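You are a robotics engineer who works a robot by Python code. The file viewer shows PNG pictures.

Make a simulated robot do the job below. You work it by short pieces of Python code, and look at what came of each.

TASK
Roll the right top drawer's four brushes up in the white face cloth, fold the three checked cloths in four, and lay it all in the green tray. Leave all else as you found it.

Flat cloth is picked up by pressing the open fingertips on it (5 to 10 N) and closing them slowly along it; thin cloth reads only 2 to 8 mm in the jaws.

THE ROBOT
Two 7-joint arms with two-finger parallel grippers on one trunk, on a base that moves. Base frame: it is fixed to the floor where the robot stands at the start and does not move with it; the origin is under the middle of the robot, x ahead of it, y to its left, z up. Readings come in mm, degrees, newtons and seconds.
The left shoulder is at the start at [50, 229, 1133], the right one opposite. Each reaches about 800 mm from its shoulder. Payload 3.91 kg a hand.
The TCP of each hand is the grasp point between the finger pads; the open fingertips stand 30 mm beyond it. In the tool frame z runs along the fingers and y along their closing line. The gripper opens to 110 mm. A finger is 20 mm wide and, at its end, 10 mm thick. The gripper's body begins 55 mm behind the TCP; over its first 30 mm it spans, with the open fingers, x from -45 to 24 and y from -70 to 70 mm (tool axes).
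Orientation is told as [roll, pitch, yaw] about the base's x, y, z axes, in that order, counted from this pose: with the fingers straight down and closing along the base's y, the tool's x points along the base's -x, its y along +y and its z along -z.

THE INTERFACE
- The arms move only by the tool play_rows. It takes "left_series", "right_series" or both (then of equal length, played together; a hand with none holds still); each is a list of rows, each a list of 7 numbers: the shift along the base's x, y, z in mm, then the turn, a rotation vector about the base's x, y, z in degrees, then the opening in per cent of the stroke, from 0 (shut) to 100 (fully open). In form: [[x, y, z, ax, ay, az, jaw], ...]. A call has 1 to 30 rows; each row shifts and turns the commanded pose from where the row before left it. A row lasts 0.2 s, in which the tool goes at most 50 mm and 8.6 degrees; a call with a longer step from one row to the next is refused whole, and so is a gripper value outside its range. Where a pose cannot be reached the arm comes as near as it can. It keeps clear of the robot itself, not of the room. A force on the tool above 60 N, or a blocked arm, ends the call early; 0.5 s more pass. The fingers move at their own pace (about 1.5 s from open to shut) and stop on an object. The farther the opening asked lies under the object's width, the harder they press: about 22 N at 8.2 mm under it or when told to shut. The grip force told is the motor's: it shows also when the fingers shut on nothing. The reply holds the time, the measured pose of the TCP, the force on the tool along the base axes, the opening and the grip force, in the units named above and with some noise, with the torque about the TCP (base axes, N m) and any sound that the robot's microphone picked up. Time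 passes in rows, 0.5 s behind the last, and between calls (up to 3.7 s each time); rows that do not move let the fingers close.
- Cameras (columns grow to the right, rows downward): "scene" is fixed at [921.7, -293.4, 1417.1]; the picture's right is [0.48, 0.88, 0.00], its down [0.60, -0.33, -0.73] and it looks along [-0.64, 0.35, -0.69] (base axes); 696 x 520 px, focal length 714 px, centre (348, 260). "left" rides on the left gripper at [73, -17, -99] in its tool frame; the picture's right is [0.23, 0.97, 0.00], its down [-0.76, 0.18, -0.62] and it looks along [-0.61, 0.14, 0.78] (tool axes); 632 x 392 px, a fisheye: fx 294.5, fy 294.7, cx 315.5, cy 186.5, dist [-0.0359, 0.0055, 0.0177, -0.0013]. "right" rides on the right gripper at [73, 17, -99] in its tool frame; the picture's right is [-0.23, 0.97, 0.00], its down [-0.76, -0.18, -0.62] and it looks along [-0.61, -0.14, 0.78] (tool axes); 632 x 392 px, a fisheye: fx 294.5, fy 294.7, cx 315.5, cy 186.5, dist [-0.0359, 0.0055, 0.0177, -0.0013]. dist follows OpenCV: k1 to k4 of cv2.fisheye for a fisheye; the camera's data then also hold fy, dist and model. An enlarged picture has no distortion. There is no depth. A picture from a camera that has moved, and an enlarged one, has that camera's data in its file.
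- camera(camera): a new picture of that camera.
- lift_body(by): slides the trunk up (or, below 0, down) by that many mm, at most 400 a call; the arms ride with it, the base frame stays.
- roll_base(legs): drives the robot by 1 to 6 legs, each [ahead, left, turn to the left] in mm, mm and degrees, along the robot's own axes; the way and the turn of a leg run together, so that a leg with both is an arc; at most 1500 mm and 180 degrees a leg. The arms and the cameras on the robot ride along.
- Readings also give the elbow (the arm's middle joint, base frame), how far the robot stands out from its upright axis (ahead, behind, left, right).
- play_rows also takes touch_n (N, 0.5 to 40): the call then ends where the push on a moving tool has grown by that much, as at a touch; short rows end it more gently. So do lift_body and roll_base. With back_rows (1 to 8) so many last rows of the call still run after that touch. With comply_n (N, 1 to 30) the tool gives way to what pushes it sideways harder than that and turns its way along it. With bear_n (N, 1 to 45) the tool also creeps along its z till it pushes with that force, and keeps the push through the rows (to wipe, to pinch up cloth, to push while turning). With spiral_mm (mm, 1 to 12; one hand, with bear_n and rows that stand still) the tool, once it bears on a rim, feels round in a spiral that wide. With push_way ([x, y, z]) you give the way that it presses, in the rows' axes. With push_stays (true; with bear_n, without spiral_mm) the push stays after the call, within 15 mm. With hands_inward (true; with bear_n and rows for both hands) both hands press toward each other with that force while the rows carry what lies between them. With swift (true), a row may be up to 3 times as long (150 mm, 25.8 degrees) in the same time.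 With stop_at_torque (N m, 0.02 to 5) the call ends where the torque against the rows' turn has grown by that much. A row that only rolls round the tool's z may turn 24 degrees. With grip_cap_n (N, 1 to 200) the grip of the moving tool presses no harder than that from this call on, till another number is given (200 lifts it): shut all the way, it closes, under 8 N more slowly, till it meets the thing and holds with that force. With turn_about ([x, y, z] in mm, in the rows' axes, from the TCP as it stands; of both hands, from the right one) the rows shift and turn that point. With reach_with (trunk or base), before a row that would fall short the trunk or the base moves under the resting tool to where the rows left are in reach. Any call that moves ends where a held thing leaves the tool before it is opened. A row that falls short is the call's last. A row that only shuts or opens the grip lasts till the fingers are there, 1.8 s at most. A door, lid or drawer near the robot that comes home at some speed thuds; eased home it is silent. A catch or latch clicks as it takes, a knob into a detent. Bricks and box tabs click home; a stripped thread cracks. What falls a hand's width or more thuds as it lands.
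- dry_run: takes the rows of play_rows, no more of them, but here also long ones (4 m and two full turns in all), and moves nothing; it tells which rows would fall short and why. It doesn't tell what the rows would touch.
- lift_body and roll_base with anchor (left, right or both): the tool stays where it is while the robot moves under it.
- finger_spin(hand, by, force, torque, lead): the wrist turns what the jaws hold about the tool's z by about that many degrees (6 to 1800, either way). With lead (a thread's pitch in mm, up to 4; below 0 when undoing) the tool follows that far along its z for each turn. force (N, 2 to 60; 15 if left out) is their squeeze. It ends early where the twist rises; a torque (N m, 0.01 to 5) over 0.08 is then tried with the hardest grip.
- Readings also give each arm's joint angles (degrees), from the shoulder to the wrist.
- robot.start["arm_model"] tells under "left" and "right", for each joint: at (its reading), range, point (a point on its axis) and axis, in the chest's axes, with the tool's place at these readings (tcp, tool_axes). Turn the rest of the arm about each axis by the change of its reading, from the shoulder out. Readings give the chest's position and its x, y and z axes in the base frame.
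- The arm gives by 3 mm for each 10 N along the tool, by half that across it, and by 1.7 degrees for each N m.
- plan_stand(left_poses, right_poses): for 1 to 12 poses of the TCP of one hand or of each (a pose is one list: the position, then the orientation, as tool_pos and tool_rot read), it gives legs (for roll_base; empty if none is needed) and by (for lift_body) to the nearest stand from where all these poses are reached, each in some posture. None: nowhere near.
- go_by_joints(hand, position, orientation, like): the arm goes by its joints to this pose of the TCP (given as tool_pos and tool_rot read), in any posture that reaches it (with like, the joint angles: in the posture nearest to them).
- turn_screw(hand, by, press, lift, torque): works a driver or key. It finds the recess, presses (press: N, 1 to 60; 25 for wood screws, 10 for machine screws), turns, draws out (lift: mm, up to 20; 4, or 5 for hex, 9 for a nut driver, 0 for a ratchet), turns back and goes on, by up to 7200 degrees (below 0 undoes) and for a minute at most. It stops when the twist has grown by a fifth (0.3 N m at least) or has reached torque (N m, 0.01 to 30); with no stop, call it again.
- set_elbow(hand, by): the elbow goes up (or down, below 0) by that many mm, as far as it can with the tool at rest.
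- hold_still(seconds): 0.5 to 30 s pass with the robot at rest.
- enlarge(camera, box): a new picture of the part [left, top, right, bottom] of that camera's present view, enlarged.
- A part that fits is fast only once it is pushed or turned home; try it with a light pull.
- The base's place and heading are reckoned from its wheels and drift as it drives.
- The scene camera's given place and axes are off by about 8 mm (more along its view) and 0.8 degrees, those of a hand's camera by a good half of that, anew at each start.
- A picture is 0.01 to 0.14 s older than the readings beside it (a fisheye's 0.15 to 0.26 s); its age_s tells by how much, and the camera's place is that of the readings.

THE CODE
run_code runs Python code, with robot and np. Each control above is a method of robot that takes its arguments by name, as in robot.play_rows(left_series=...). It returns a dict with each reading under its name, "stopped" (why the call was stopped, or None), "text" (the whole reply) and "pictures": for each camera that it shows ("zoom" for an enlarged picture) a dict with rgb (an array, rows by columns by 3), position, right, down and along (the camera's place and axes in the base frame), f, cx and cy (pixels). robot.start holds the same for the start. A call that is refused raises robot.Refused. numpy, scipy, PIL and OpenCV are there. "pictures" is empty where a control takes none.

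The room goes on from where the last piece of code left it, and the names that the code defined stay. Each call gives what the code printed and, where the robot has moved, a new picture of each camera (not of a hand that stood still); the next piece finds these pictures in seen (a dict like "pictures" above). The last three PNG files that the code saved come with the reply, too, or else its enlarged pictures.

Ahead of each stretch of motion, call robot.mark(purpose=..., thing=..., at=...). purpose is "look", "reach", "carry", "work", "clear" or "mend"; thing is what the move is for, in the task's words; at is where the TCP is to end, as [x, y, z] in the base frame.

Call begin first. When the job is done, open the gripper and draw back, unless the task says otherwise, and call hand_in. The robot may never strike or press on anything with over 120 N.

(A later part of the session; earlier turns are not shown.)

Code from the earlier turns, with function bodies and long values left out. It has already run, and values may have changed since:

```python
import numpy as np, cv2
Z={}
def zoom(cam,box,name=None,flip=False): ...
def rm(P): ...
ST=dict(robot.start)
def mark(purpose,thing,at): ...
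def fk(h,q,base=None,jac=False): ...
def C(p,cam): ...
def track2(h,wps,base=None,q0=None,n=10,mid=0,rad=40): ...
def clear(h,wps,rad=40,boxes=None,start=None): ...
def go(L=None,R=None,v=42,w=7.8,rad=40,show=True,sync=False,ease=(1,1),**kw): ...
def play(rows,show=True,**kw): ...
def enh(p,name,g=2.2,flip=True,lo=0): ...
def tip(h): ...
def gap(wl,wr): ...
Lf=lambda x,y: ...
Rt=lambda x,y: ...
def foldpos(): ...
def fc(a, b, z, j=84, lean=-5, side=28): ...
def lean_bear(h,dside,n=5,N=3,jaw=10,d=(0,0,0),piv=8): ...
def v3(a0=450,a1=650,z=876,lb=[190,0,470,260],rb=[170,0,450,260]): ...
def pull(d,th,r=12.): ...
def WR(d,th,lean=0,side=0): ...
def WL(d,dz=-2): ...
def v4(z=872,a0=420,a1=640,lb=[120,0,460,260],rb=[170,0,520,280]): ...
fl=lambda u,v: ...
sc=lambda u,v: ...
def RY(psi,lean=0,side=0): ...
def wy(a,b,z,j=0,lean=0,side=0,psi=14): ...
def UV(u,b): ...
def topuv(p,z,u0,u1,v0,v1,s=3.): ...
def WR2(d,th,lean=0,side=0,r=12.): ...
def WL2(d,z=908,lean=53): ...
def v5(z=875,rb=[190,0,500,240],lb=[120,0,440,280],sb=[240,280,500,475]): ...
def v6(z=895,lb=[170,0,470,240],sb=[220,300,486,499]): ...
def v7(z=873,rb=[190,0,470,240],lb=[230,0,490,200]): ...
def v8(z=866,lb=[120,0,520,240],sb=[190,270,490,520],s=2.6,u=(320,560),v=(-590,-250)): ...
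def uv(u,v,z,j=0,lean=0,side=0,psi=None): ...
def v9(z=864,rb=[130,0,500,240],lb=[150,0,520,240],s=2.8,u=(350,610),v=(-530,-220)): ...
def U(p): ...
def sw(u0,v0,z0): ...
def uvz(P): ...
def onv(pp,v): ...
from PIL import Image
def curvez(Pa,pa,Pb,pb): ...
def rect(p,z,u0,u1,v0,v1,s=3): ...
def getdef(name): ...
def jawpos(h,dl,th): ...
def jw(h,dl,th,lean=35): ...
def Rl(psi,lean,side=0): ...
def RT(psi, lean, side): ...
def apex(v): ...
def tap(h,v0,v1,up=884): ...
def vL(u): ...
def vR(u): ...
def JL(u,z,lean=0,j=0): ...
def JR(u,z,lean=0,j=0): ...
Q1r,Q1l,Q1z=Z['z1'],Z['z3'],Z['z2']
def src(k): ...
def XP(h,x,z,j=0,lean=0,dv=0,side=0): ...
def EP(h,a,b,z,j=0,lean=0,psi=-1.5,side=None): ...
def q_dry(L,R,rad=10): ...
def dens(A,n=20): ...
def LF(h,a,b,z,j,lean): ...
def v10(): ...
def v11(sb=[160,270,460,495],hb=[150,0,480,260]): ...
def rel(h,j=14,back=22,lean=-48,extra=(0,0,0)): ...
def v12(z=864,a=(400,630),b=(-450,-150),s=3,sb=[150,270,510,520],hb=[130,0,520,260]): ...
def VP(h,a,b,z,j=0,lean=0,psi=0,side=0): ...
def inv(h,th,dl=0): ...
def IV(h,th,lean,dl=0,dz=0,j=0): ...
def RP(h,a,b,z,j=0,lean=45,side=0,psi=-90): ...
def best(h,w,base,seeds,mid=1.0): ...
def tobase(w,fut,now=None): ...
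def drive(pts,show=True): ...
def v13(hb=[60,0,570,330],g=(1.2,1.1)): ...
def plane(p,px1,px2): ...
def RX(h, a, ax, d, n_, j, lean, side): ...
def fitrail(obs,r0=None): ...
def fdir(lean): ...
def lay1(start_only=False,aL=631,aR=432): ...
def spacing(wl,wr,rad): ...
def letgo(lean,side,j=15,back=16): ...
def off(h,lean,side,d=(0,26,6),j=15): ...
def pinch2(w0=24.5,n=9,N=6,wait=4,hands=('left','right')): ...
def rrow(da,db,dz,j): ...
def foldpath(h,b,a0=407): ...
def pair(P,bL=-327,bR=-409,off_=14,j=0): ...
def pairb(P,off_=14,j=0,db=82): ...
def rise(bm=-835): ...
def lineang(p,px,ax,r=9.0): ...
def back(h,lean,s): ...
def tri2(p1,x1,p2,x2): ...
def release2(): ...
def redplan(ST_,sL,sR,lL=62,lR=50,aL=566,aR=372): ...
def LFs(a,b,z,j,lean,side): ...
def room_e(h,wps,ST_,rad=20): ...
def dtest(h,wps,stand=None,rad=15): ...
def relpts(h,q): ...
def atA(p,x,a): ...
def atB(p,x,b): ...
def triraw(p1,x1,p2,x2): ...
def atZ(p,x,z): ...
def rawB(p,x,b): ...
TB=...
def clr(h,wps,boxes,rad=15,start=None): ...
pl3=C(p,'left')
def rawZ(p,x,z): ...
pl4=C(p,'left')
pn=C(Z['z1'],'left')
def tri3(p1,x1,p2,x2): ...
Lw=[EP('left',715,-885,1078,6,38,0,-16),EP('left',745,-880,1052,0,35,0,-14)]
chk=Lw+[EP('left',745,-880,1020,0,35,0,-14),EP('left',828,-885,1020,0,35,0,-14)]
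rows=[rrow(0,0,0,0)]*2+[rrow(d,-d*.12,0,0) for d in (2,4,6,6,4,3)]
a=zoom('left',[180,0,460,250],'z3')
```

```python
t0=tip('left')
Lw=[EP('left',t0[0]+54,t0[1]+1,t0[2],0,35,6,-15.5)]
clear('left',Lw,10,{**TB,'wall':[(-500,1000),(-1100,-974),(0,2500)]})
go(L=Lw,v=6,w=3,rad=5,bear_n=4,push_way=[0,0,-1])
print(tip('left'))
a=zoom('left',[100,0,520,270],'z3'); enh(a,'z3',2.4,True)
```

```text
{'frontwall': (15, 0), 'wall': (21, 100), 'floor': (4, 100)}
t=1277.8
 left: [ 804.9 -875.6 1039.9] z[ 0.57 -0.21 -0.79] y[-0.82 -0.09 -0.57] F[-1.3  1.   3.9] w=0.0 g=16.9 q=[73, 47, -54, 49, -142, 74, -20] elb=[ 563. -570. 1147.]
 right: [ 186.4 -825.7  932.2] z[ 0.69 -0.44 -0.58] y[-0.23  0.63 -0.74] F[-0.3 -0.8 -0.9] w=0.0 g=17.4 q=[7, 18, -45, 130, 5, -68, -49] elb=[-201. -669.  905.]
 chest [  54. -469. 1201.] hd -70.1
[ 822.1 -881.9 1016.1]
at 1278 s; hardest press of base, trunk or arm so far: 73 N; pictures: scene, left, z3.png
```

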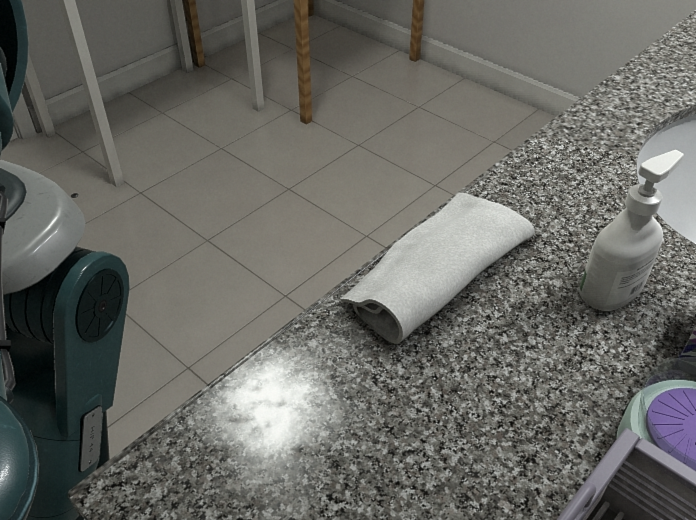

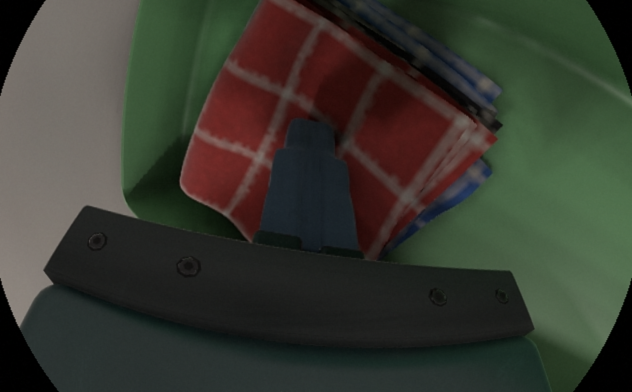

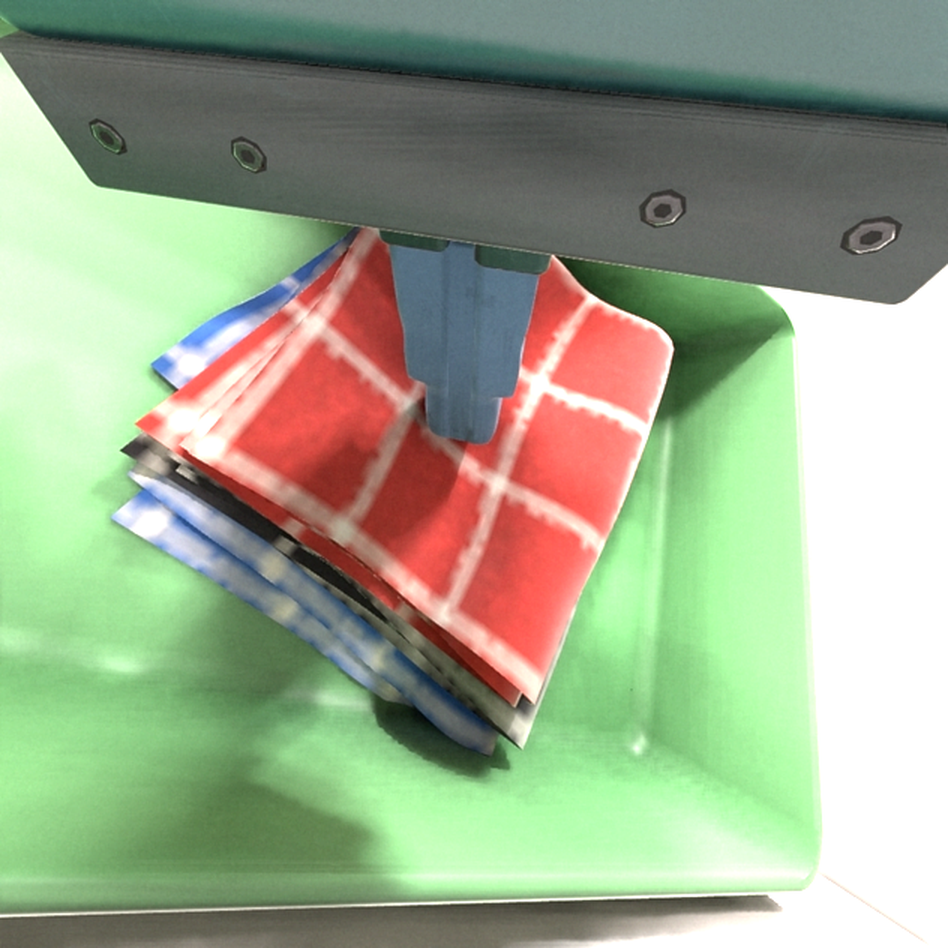

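```python
pz=C(zoom('left',[130,0,540,300],'z3'),'left'); print(rm(pz['position']).round())
ims=[rect(pz,(0,0,z),(0,1,0),(1,0,0),-990,-780,700,950,2.2,None,20) for z in (1008,1022)]
Image.fromarray(np.clip(np.hstack(ims)*2.0,0,255).astype(np.uint8)).save('t1.png')
```

```text
[ 758. -921. 1135.]
at 1278 s; hardest press of base, trunk or arm so far: 73 N; pictures: z3.png, t1.png
```

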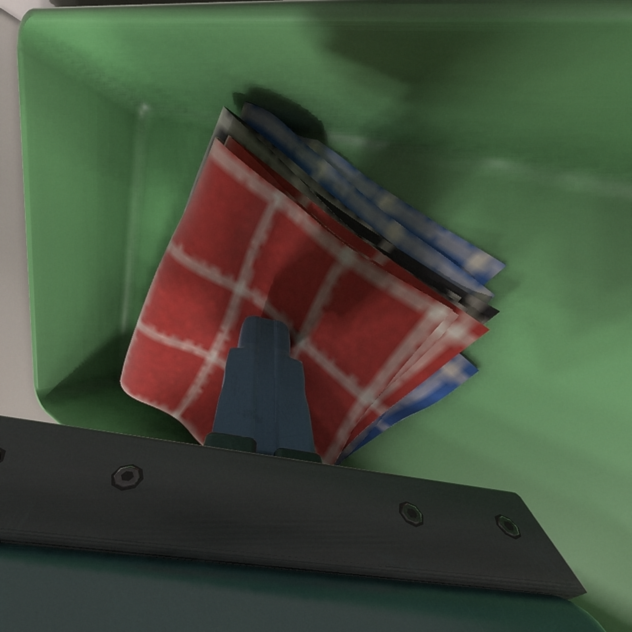

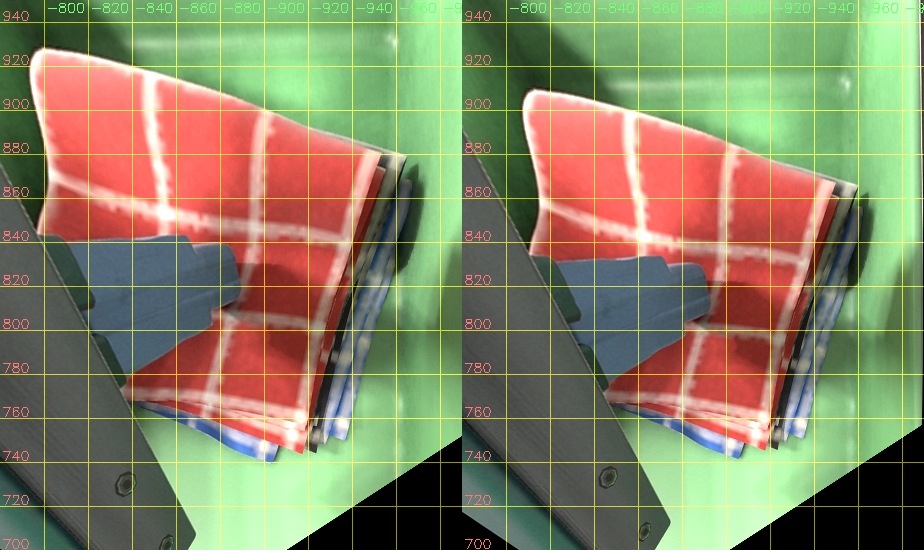

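```python
t0=tip('left')
Lw=[EP('left',t0[0]+6,t0[1]-10,t0[2],0,35,6,-18)]
clear('left',Lw,10,{**TB,'wall':[(-500,1000),(-1100,-974),(0,2500)]})
go(L=Lw,v=3,w=2,rad=5,bear_n=4,push_way=[0,0,-1])
print(tip('left'))
pz=C(zoom('left',[130,0,540,300],'z3'),'left')
ims=[rect(pz,(0,0,z),(0,1,0),(1,0,0),-990,-780,700,950,2.2,None,20) for z in (1008,1022)]
Image.fromarray(np.clip(np.hstack(ims)*2.0,0,255).astype(np.uint8)).save('t1.png'); enh(Z['z3'],'z3',2.2,True)
```

```text
{'frontwall': (18, 4), 'wall': (17, 92), 'floor': (3, 100)}
t=1279.3
 left: [ 810.9 -883.9 1039.6] z[ 0.58 -0.25 -0.78] y[-0.81 -0.09 -0.58] F[-1.   1.9  4.2] w=0.0 g=17.5 q=[73, 46, -54, 47, -142, 70, -21] elb=[ 562. -574. 1147.]
 right: [ 186.4 -825.6  932.2] z[ 0.69 -0.44 -0.58] y[-0.23  0.63 -0.74] F[-0.5 -1.  -1. ] w=0.0 g=17.7 q=[7, 18, -45, 130, 5, -68, -49] elb=[-201. -669.  905.]
 chest [  54. -469. 1201.] hd -70.1
[ 828.4 -891.3 1016.3]
at 1279 s; hardest press of base, trunk or arm so far: 73 N; pictures: scene, left, t1.png, z3.png
```

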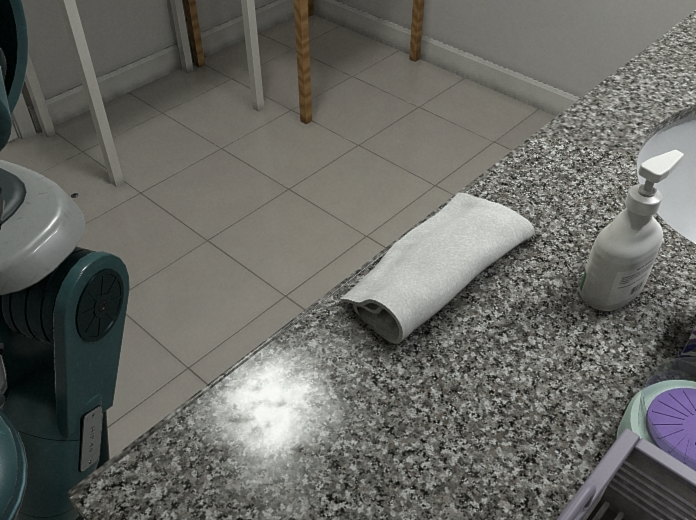

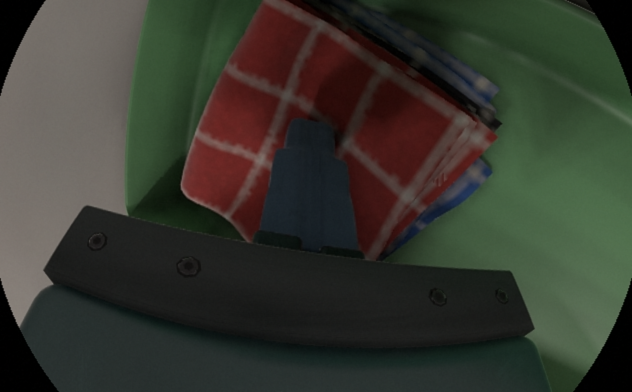

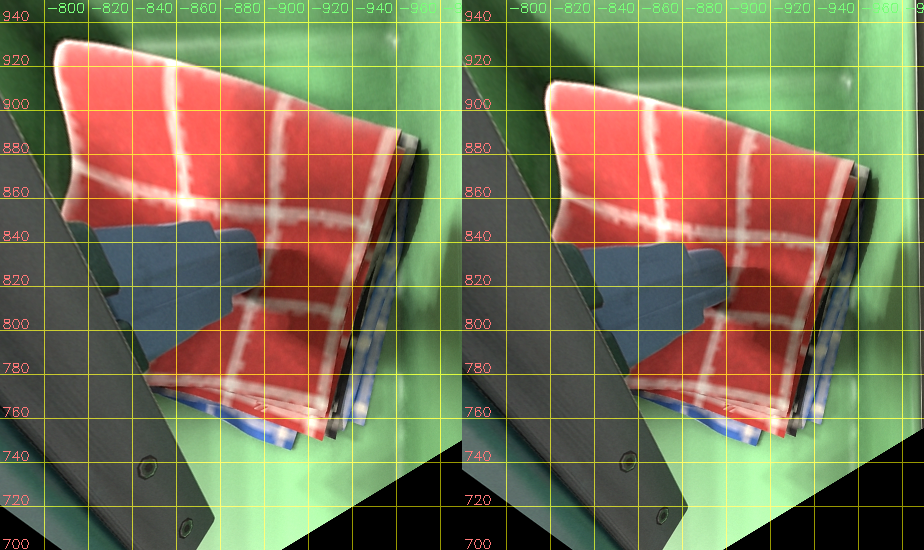

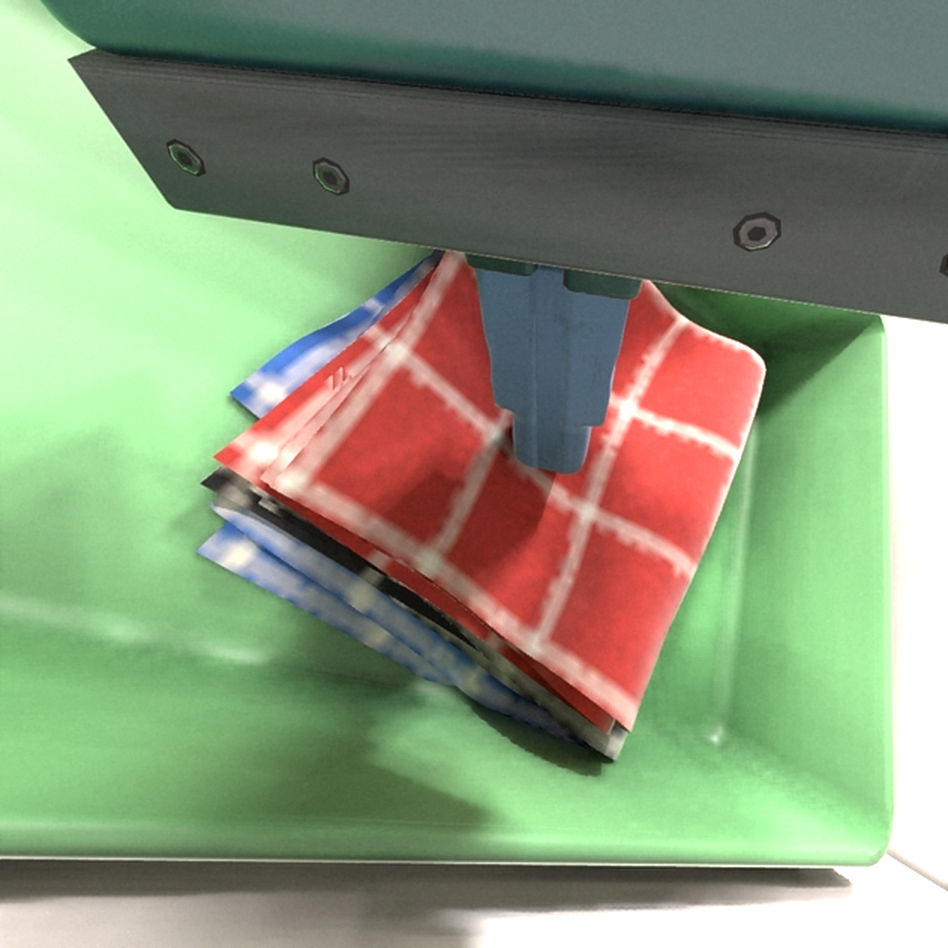

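```python
SB=(0,-420,0)
above=VP('left',465,-75,1125,100,0,0,0)
w=tobase(above,SB); print(np.round(w[0]),rm(w[1][:,1]).round(2))
t0=tip('left')
Lw=[EP('left',t0[0]-3,t0[1]+1,t0[2]+35,0,35,6,-18),EP('left',760,-865,1120,20,30,-5,-15),EP('left',660,-820,1135,60,15,-35,-8),w]
print(dtest('left',Lw,None,40))
clear('left',Lw,40,{**TB,'wall':[(-500,1000),(-1100,-974),(0,2500)]})
Q,E=track2('left',Lw,rad=40)
for i in range(0,len(Q),10): print(Q[i].round(),E[i].round(1),rm(fk('left',Q[i])[2][3]).round())
g=[tobase(x,SB) for x in (VP('left',465,-75,950,100),VP('left',465,-75,862,100))]
print(dtest('left',Lw+g,None,40))
ps=C(zoom('scene',[325,180,550,355],'z2'),'scene')
ims=[rect(ps,(0,0,z),(0,1,0),(1,0,0),-220,80,390,550,3.0,None,20) for z in (860,890)]
Image.fromarray(np.vstack(ims)).save('t1.png')
zoom('scene',[330,275,420,355],'z1');
```

```text
[ 537. -789. 1155.] [-0.34  0.94  0.  ]
(14, 'every row is in reach', [94, 58, -70, 91, -87, 114, -56], 1)
{'frontwall': (24, 0), 'wall': (17, 0), 'floor': (3, 0)}
[  73.   46.  -54.   47. -142.   70.  -21.] 0.0 [ 561. -574. 1147.]
[  76.   48.  -53.   52. -141.   76.  -22.] 0.0 [ 566. -568. 1160.]
[  78.   55.  -50.   69. -131.   91.  -26.] 0.2 [ 581. -534. 1174.]
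[  79.   58.  -46.   79. -110.  107.  -44.] 0.0 [ 587. -514. 1183.]
[ 94.  58. -70.  91. -87. 114. -56.] 0.5 [ 586. -519. 1221.]
(21, 'every row is in reach', [65, 60, -78, 94, -103, 81, -57], 1)
at 1279 s; hardest press of base, trunk or arm so far: 73 N; pictures: scene, z2.png, t1.png, z1.png
```

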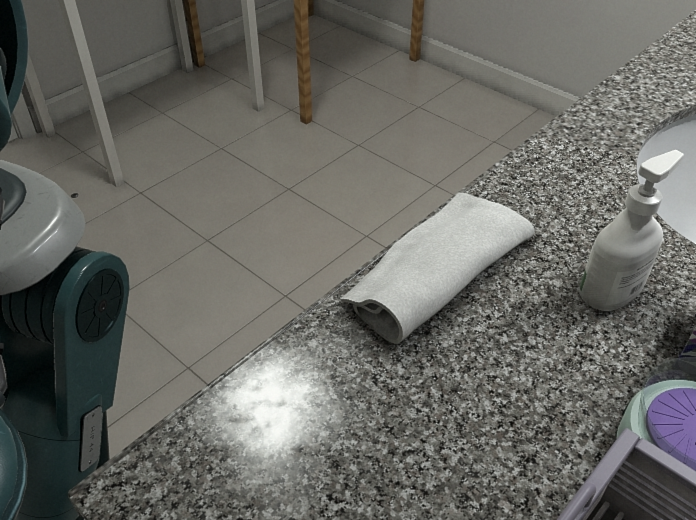

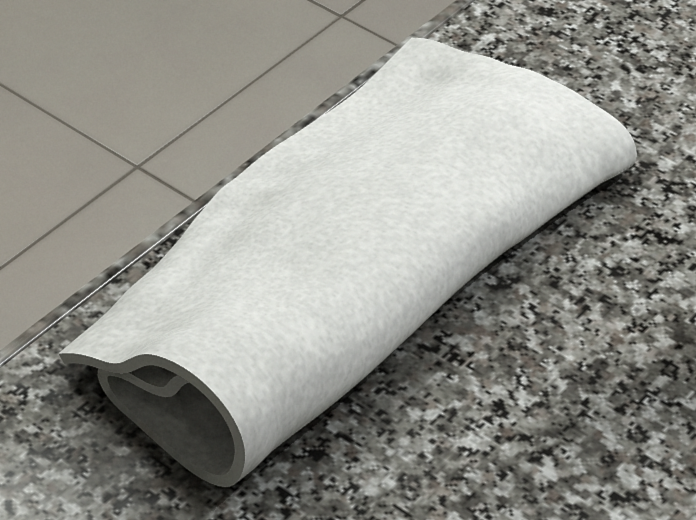

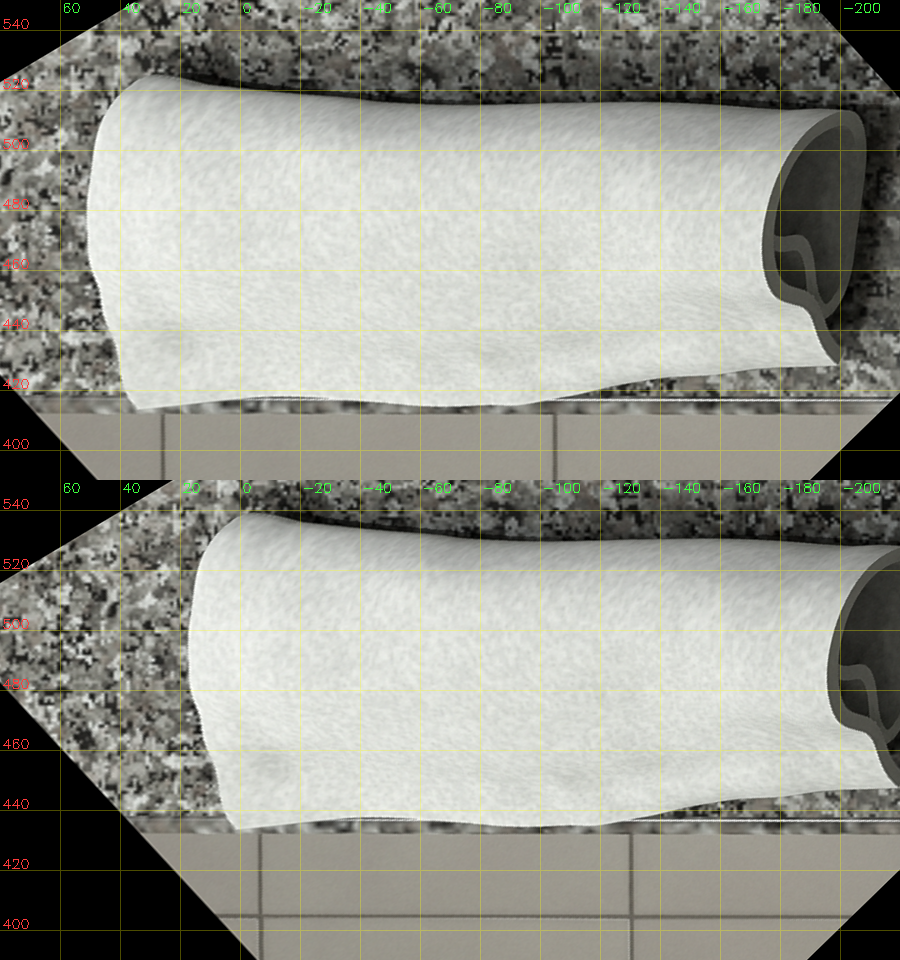

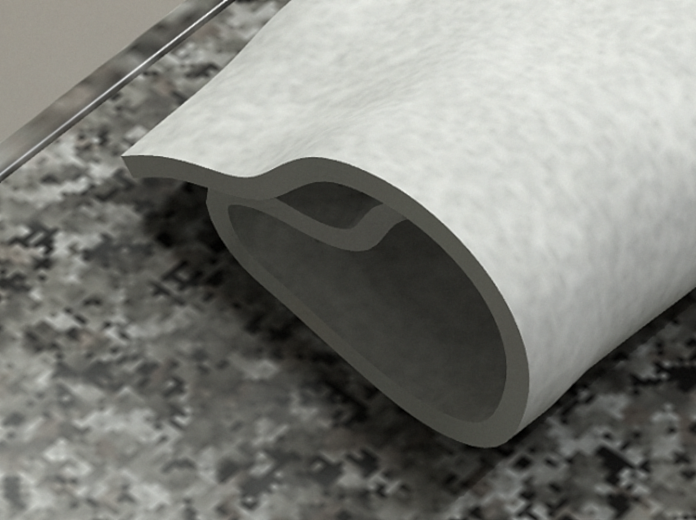

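```python
above=VP('left',480,-88,1115,100,20,0,0)
w=tobase(above,SB); print(np.round(w[0]))
Lw=[EP('left',t0[0]-3,t0[1]+1,t0[2]+35,0,35,6,-18),EP('left',765,-865,1115,20,32,-5,-15),EP('left',665,-830,1125,60,26,-35,-8),w]
print(dtest('left',Lw,None,40))
clear('left',Lw,40,{**TB,'wall':[(-500,1000),(-1100,-974),(0,2500)]})
mark('clear','three folded checked cloths',w[0])
go(L=Lw,v=30,w=7,rad=40)
p=robot.camera(camera='left')['pictures']['left']; Tl5=p; pl5=C(p,'left'); print(rm(pl5['position']).round())
Image.fromarray(np.clip(p['rgb']*1.6,0,255).astype(np.uint8)).rotate(180).resize((948,588),Image.LANCZOS).save('z1.png')
ims=[rect(pl5,(0,0,z),(0,1,0),(1,0,0),-1000,-760,440,960,1.8,None,20) for z in (1008,1058)]
Image.fromarray(np.clip(np.hstack(ims)*1.8,0,255).astype(np.uint8)).save('t1.png')
```

```text
[ 526. -798. 1143.]
(13, 'every row is in reach', [74, 63, -47, 109, -102, 105, -52], 10)
{'frontwall': (24, 0), 'wall': (17, 0), 'floor': (3, 0), 'near': (58, 400)}
t=1282.9
 left: [ 526.4 -799.2 1141.8] z[ 0.11 -0.32 -0.94] y[-0.32  0.88 -0.34] F[-0.5  1.1  0.4] w=100.1 g=0.0 q=[74, 63, -47, 108, -102, 104, -52] elb=[ 591. -491. 1172.]
 right: [ 186.8 -825.9  932. ] z[ 0.69 -0.44 -0.58] y[-0.23  0.63 -0.74] F[-0.6 -1.  -0.9] w=0.0 g=17.0 q=[7, 18, -45, 130, 5, -68, -49] elb=[-201. -669.  905.]
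 chest [  55. -469. 1201.] hd -70.1
[ 456. -802. 1233.]
at 1283 s; hardest press of base, trunk or arm so far: 73 N; pictures: scene, left, z1.png, t1.png
```

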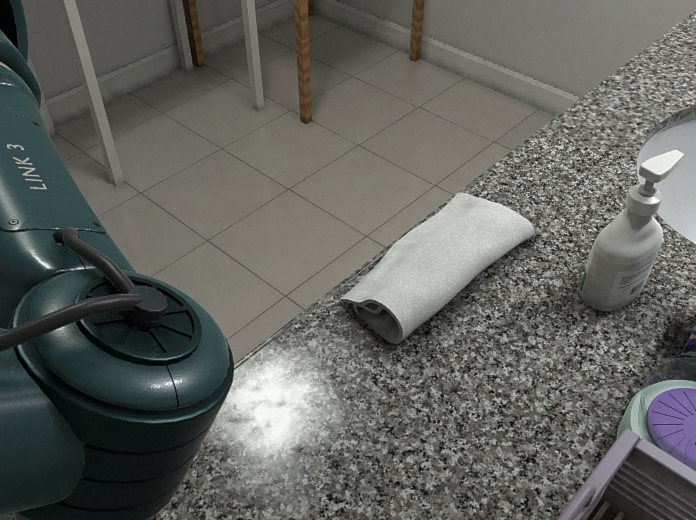

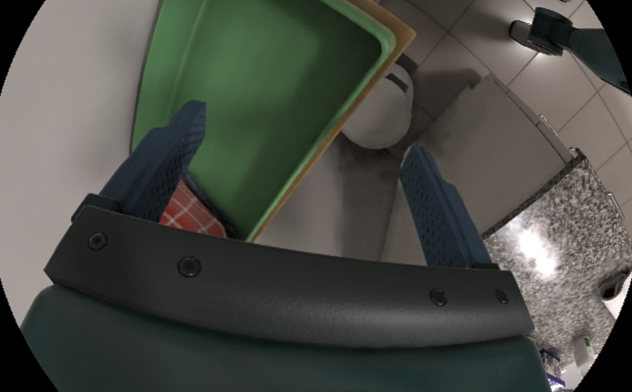

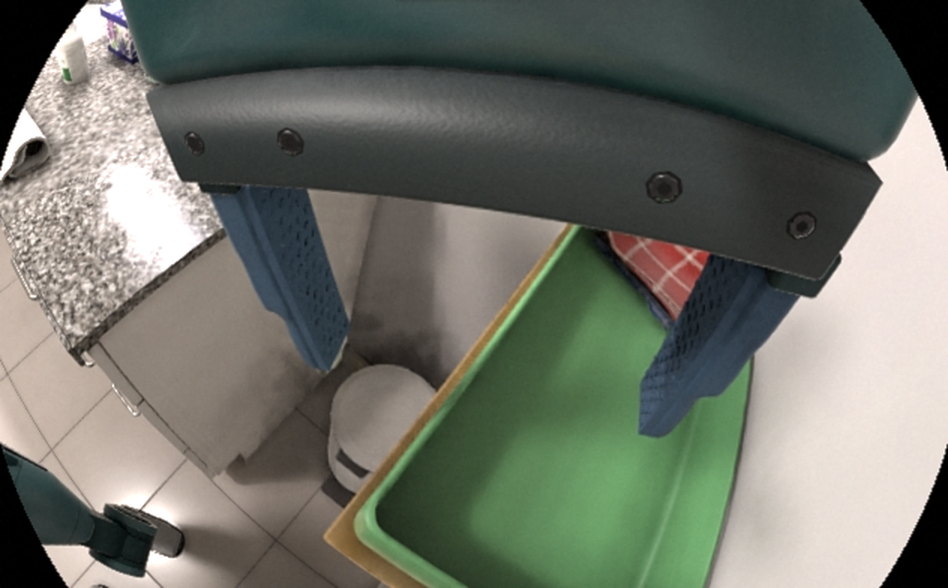

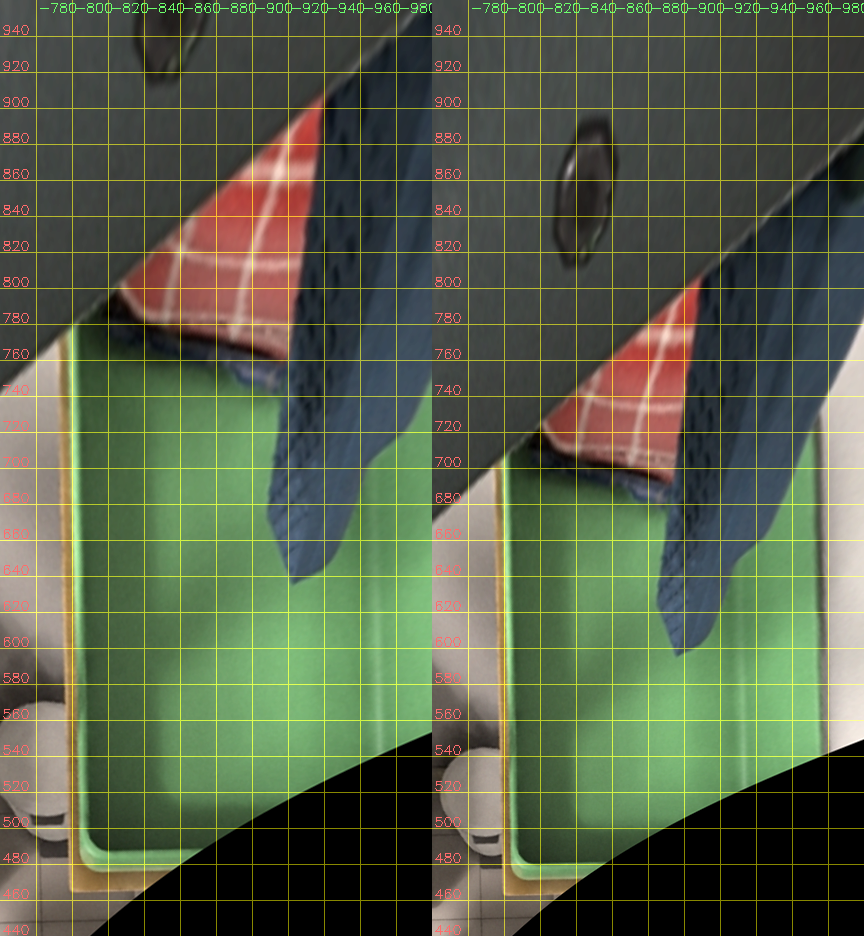

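```python
mark('reach','brushes rolled in the white face cloth',above[0])
r=drive([SB])
print(tip('left'),tip('right'))
pl=C(zoom('left',[60,0,570,330],'z3'),'left'); enh(Z['z3'],'z3',1.0,True)
ims=[rect(pl,(0,0,z),(0,1,0),(1,0,0),-230,70,380,560,3.0,None,20) for z in (860,885)]
Image.fromarray(np.vstack(ims)).save('t1.png'); print(rm(pl['position']).round())
b=zoom('right',[250,100,450,260],'z1'); enh(b,'z1',1.2,True)
```

```text
t=1286.4
 left: [ 474.4  -91.9 1141.7] z[ 0.34 -0.   -0.94] y[-0.94  0.01 -0.34] F[-1.2 -0.2  0.4] w=100.1 g=0.0 q=[74, 63, -47, 108, -102, 104, -52] elb=[ 207.   76. 1172.]
 right: [ 382.1 -419.9  931.7] z[ 0.65  0.5  -0.58] y[-0.67  0.   -0.74] F[ 0.6 -0.5 -0.7] w=0.0 g=17.4 q=[7, 18, -45, 130, 5, -68, -49] elb=[ 101. -730.  905.]
 chest [   2. -421. 1201.] hd -0.4
[ 484.6  -92.  1113.5] [ 401.5 -405.   914.3]
[ 453. -159. 1233.]
at 1286 s; hardest press of base, trunk or arm so far: 73 N; pictures: scene, right, left, z3.png, t1.png, z1.png
```

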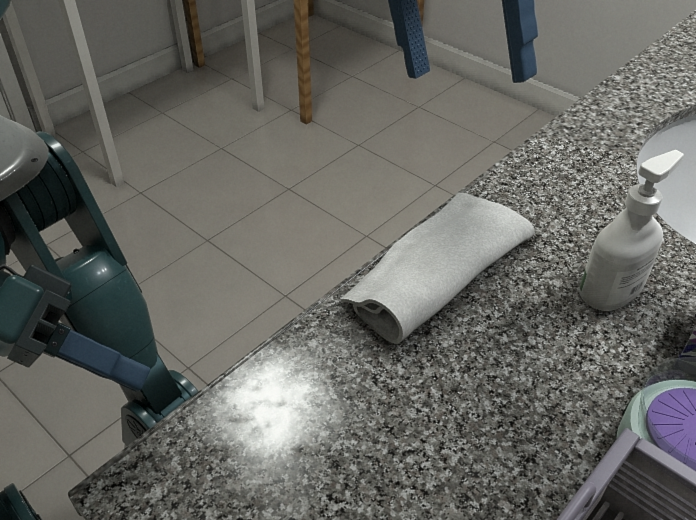

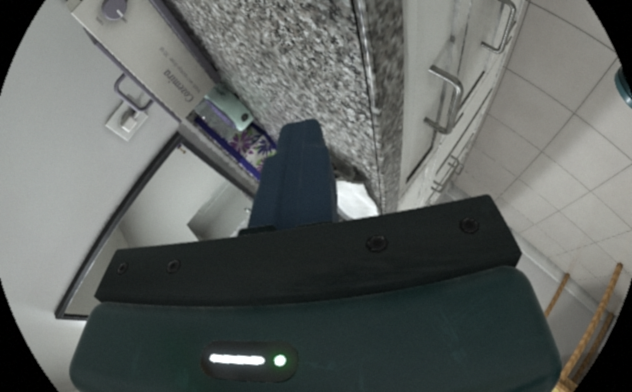

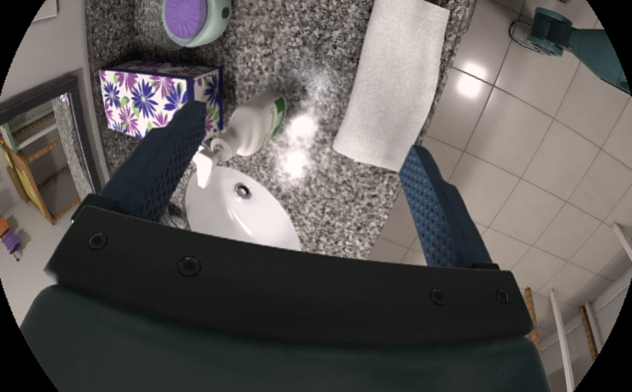

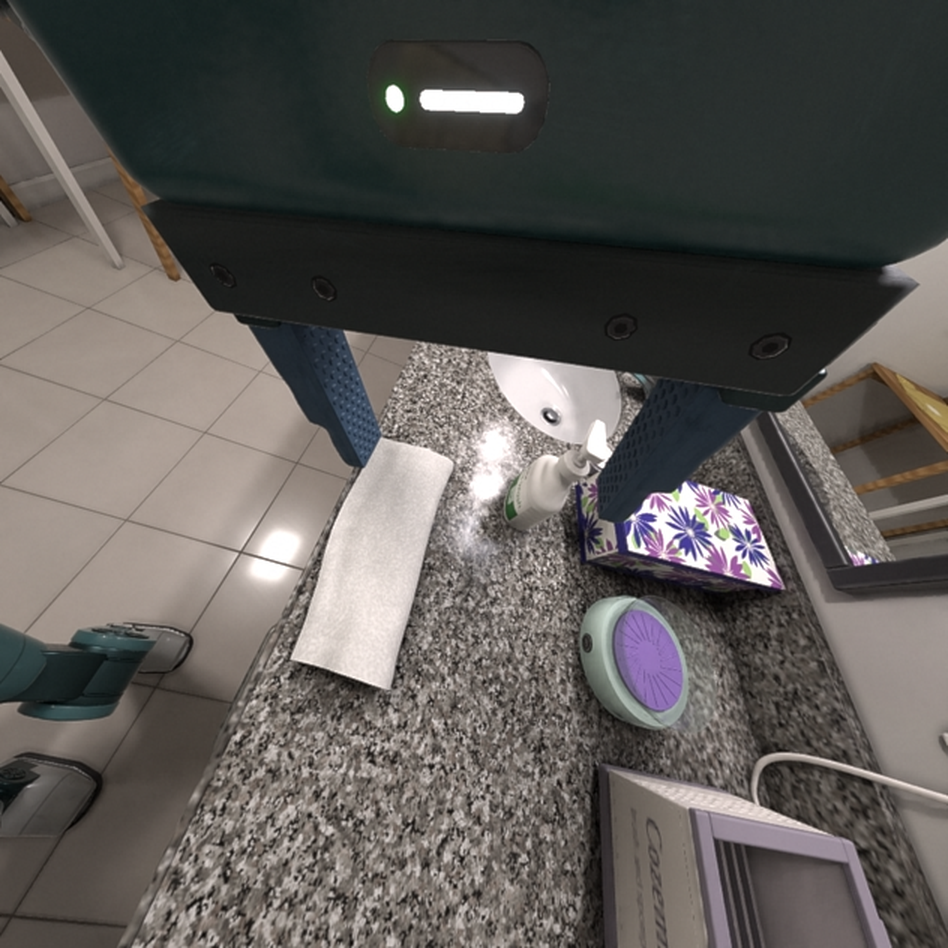

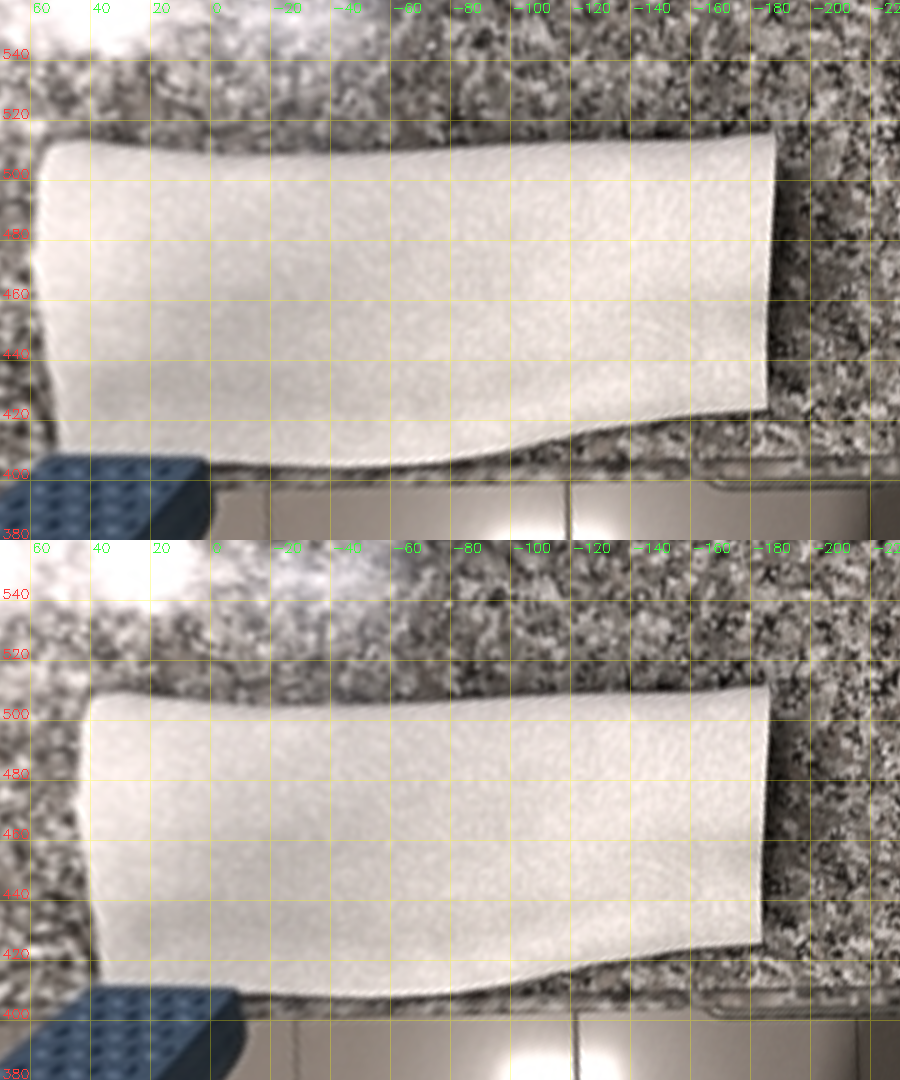

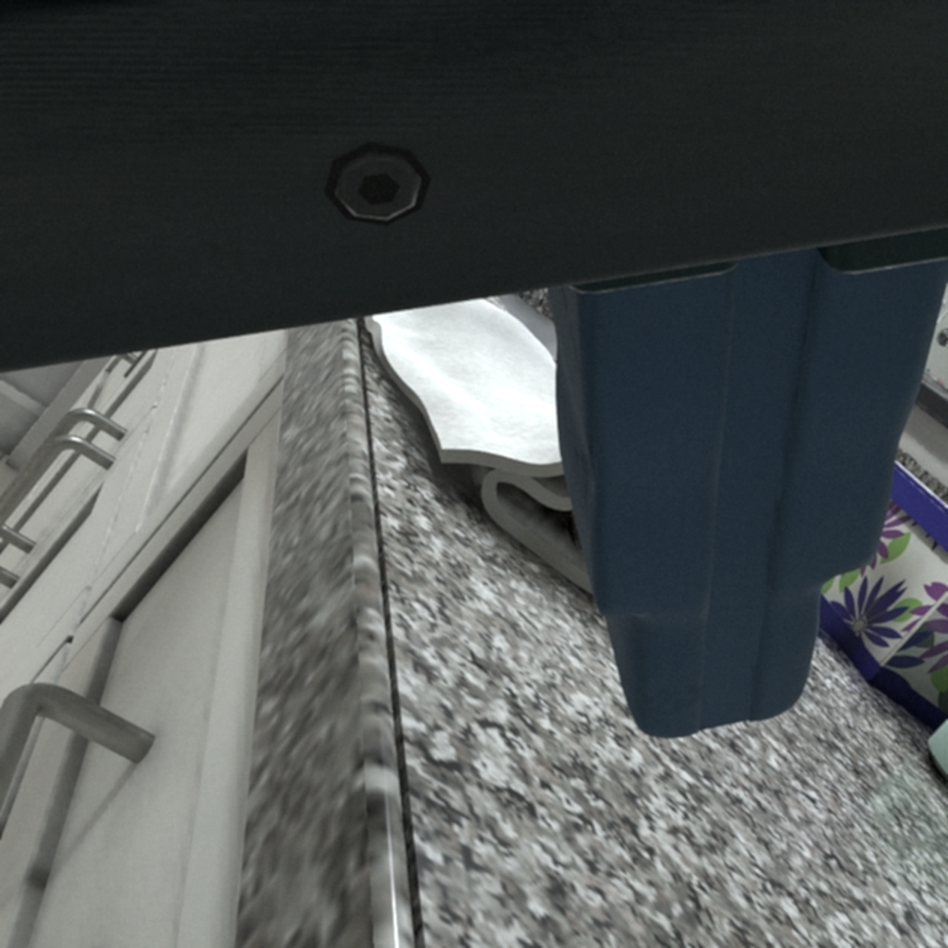

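```python
names=[k for k,v in globals().items() if isinstance(v,dict) and 'rgb' in v]
items=[(k,globals()[k]) for k in names]+[('Z'+k,v) for k,v in Z.items()]
from PIL import ImageDraw
T=150; cols=9; rows_=int(np.ceil(len(items)/cols)); sheet=Image.new('RGB',(cols*T,rows_*T))
for i,(k,v) in enumerate(items):
    im=Image.fromarray(v['rgb']); im.thumbnail((T,T)); d=ImageDraw.Draw(im); d.text((2,2),k,fill=(255,255,0)); sheet.paste(im,((i%cols)*T,(i//cols)*T))
sheet.save('t1.png'); print(len(items))
```

```text
106
at 1286 s; hardest press of base, trunk or arm so far: 73 N; pictures: t1.png
```

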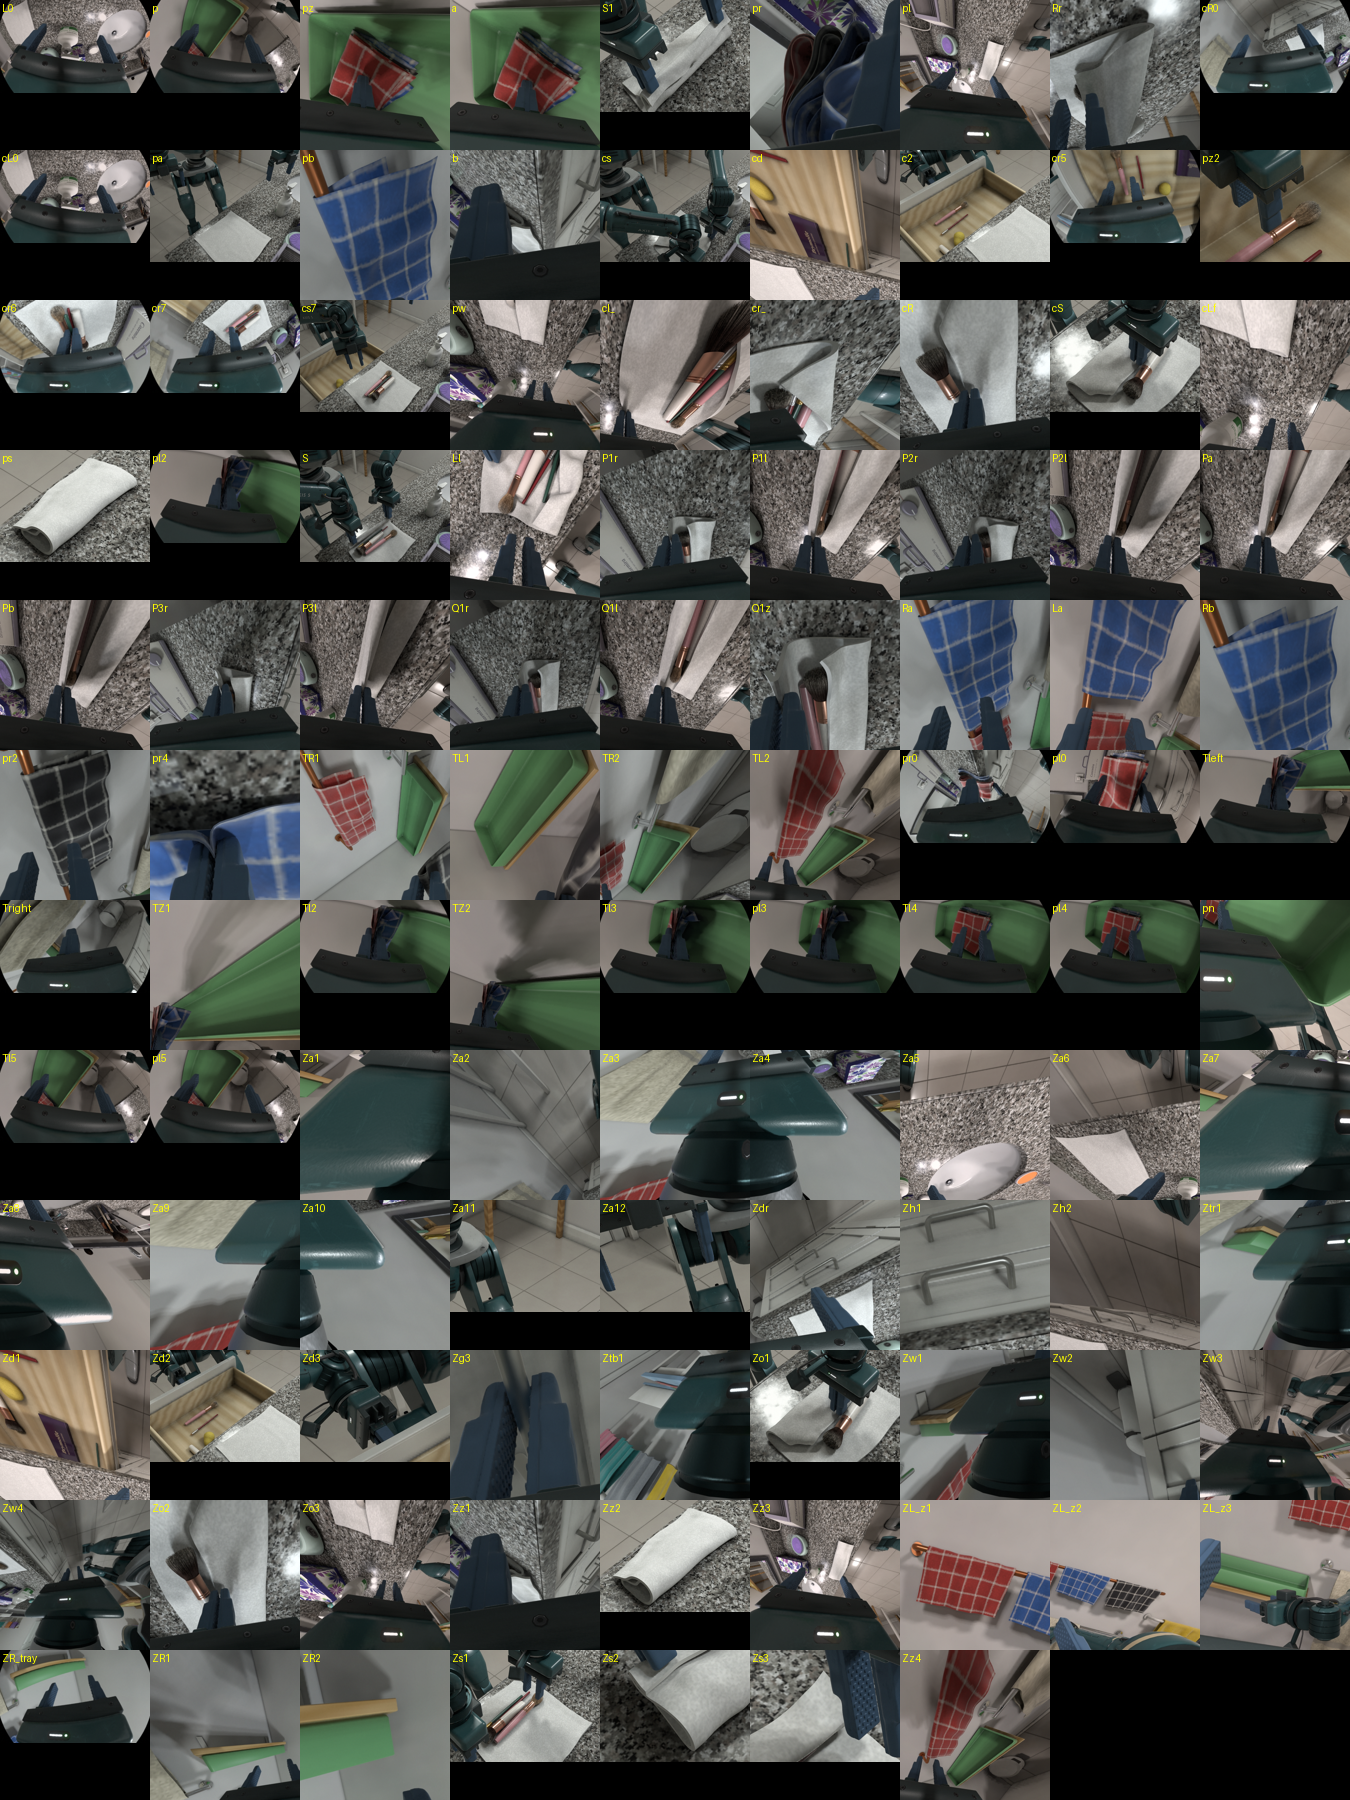

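```python
Image.fromarray(Z['s1']['rgb']).save('s1.png')
Image.fromarray(np.hstack([Q1l['rgb'],Q1z['rgb']])).rotate(180).save('s2.png')
Image.fromarray(rect(C(Z['s1'],'scene'),(0,0,870),(0,1,0),(1,0,0),-260,80,380,640,2.8,None,20)).save('s3.png')
```

```text
at 1286 s; hardest press of base, trunk or arm so far: 73 N; pictures: s1.png, s2.png, s3.png
```

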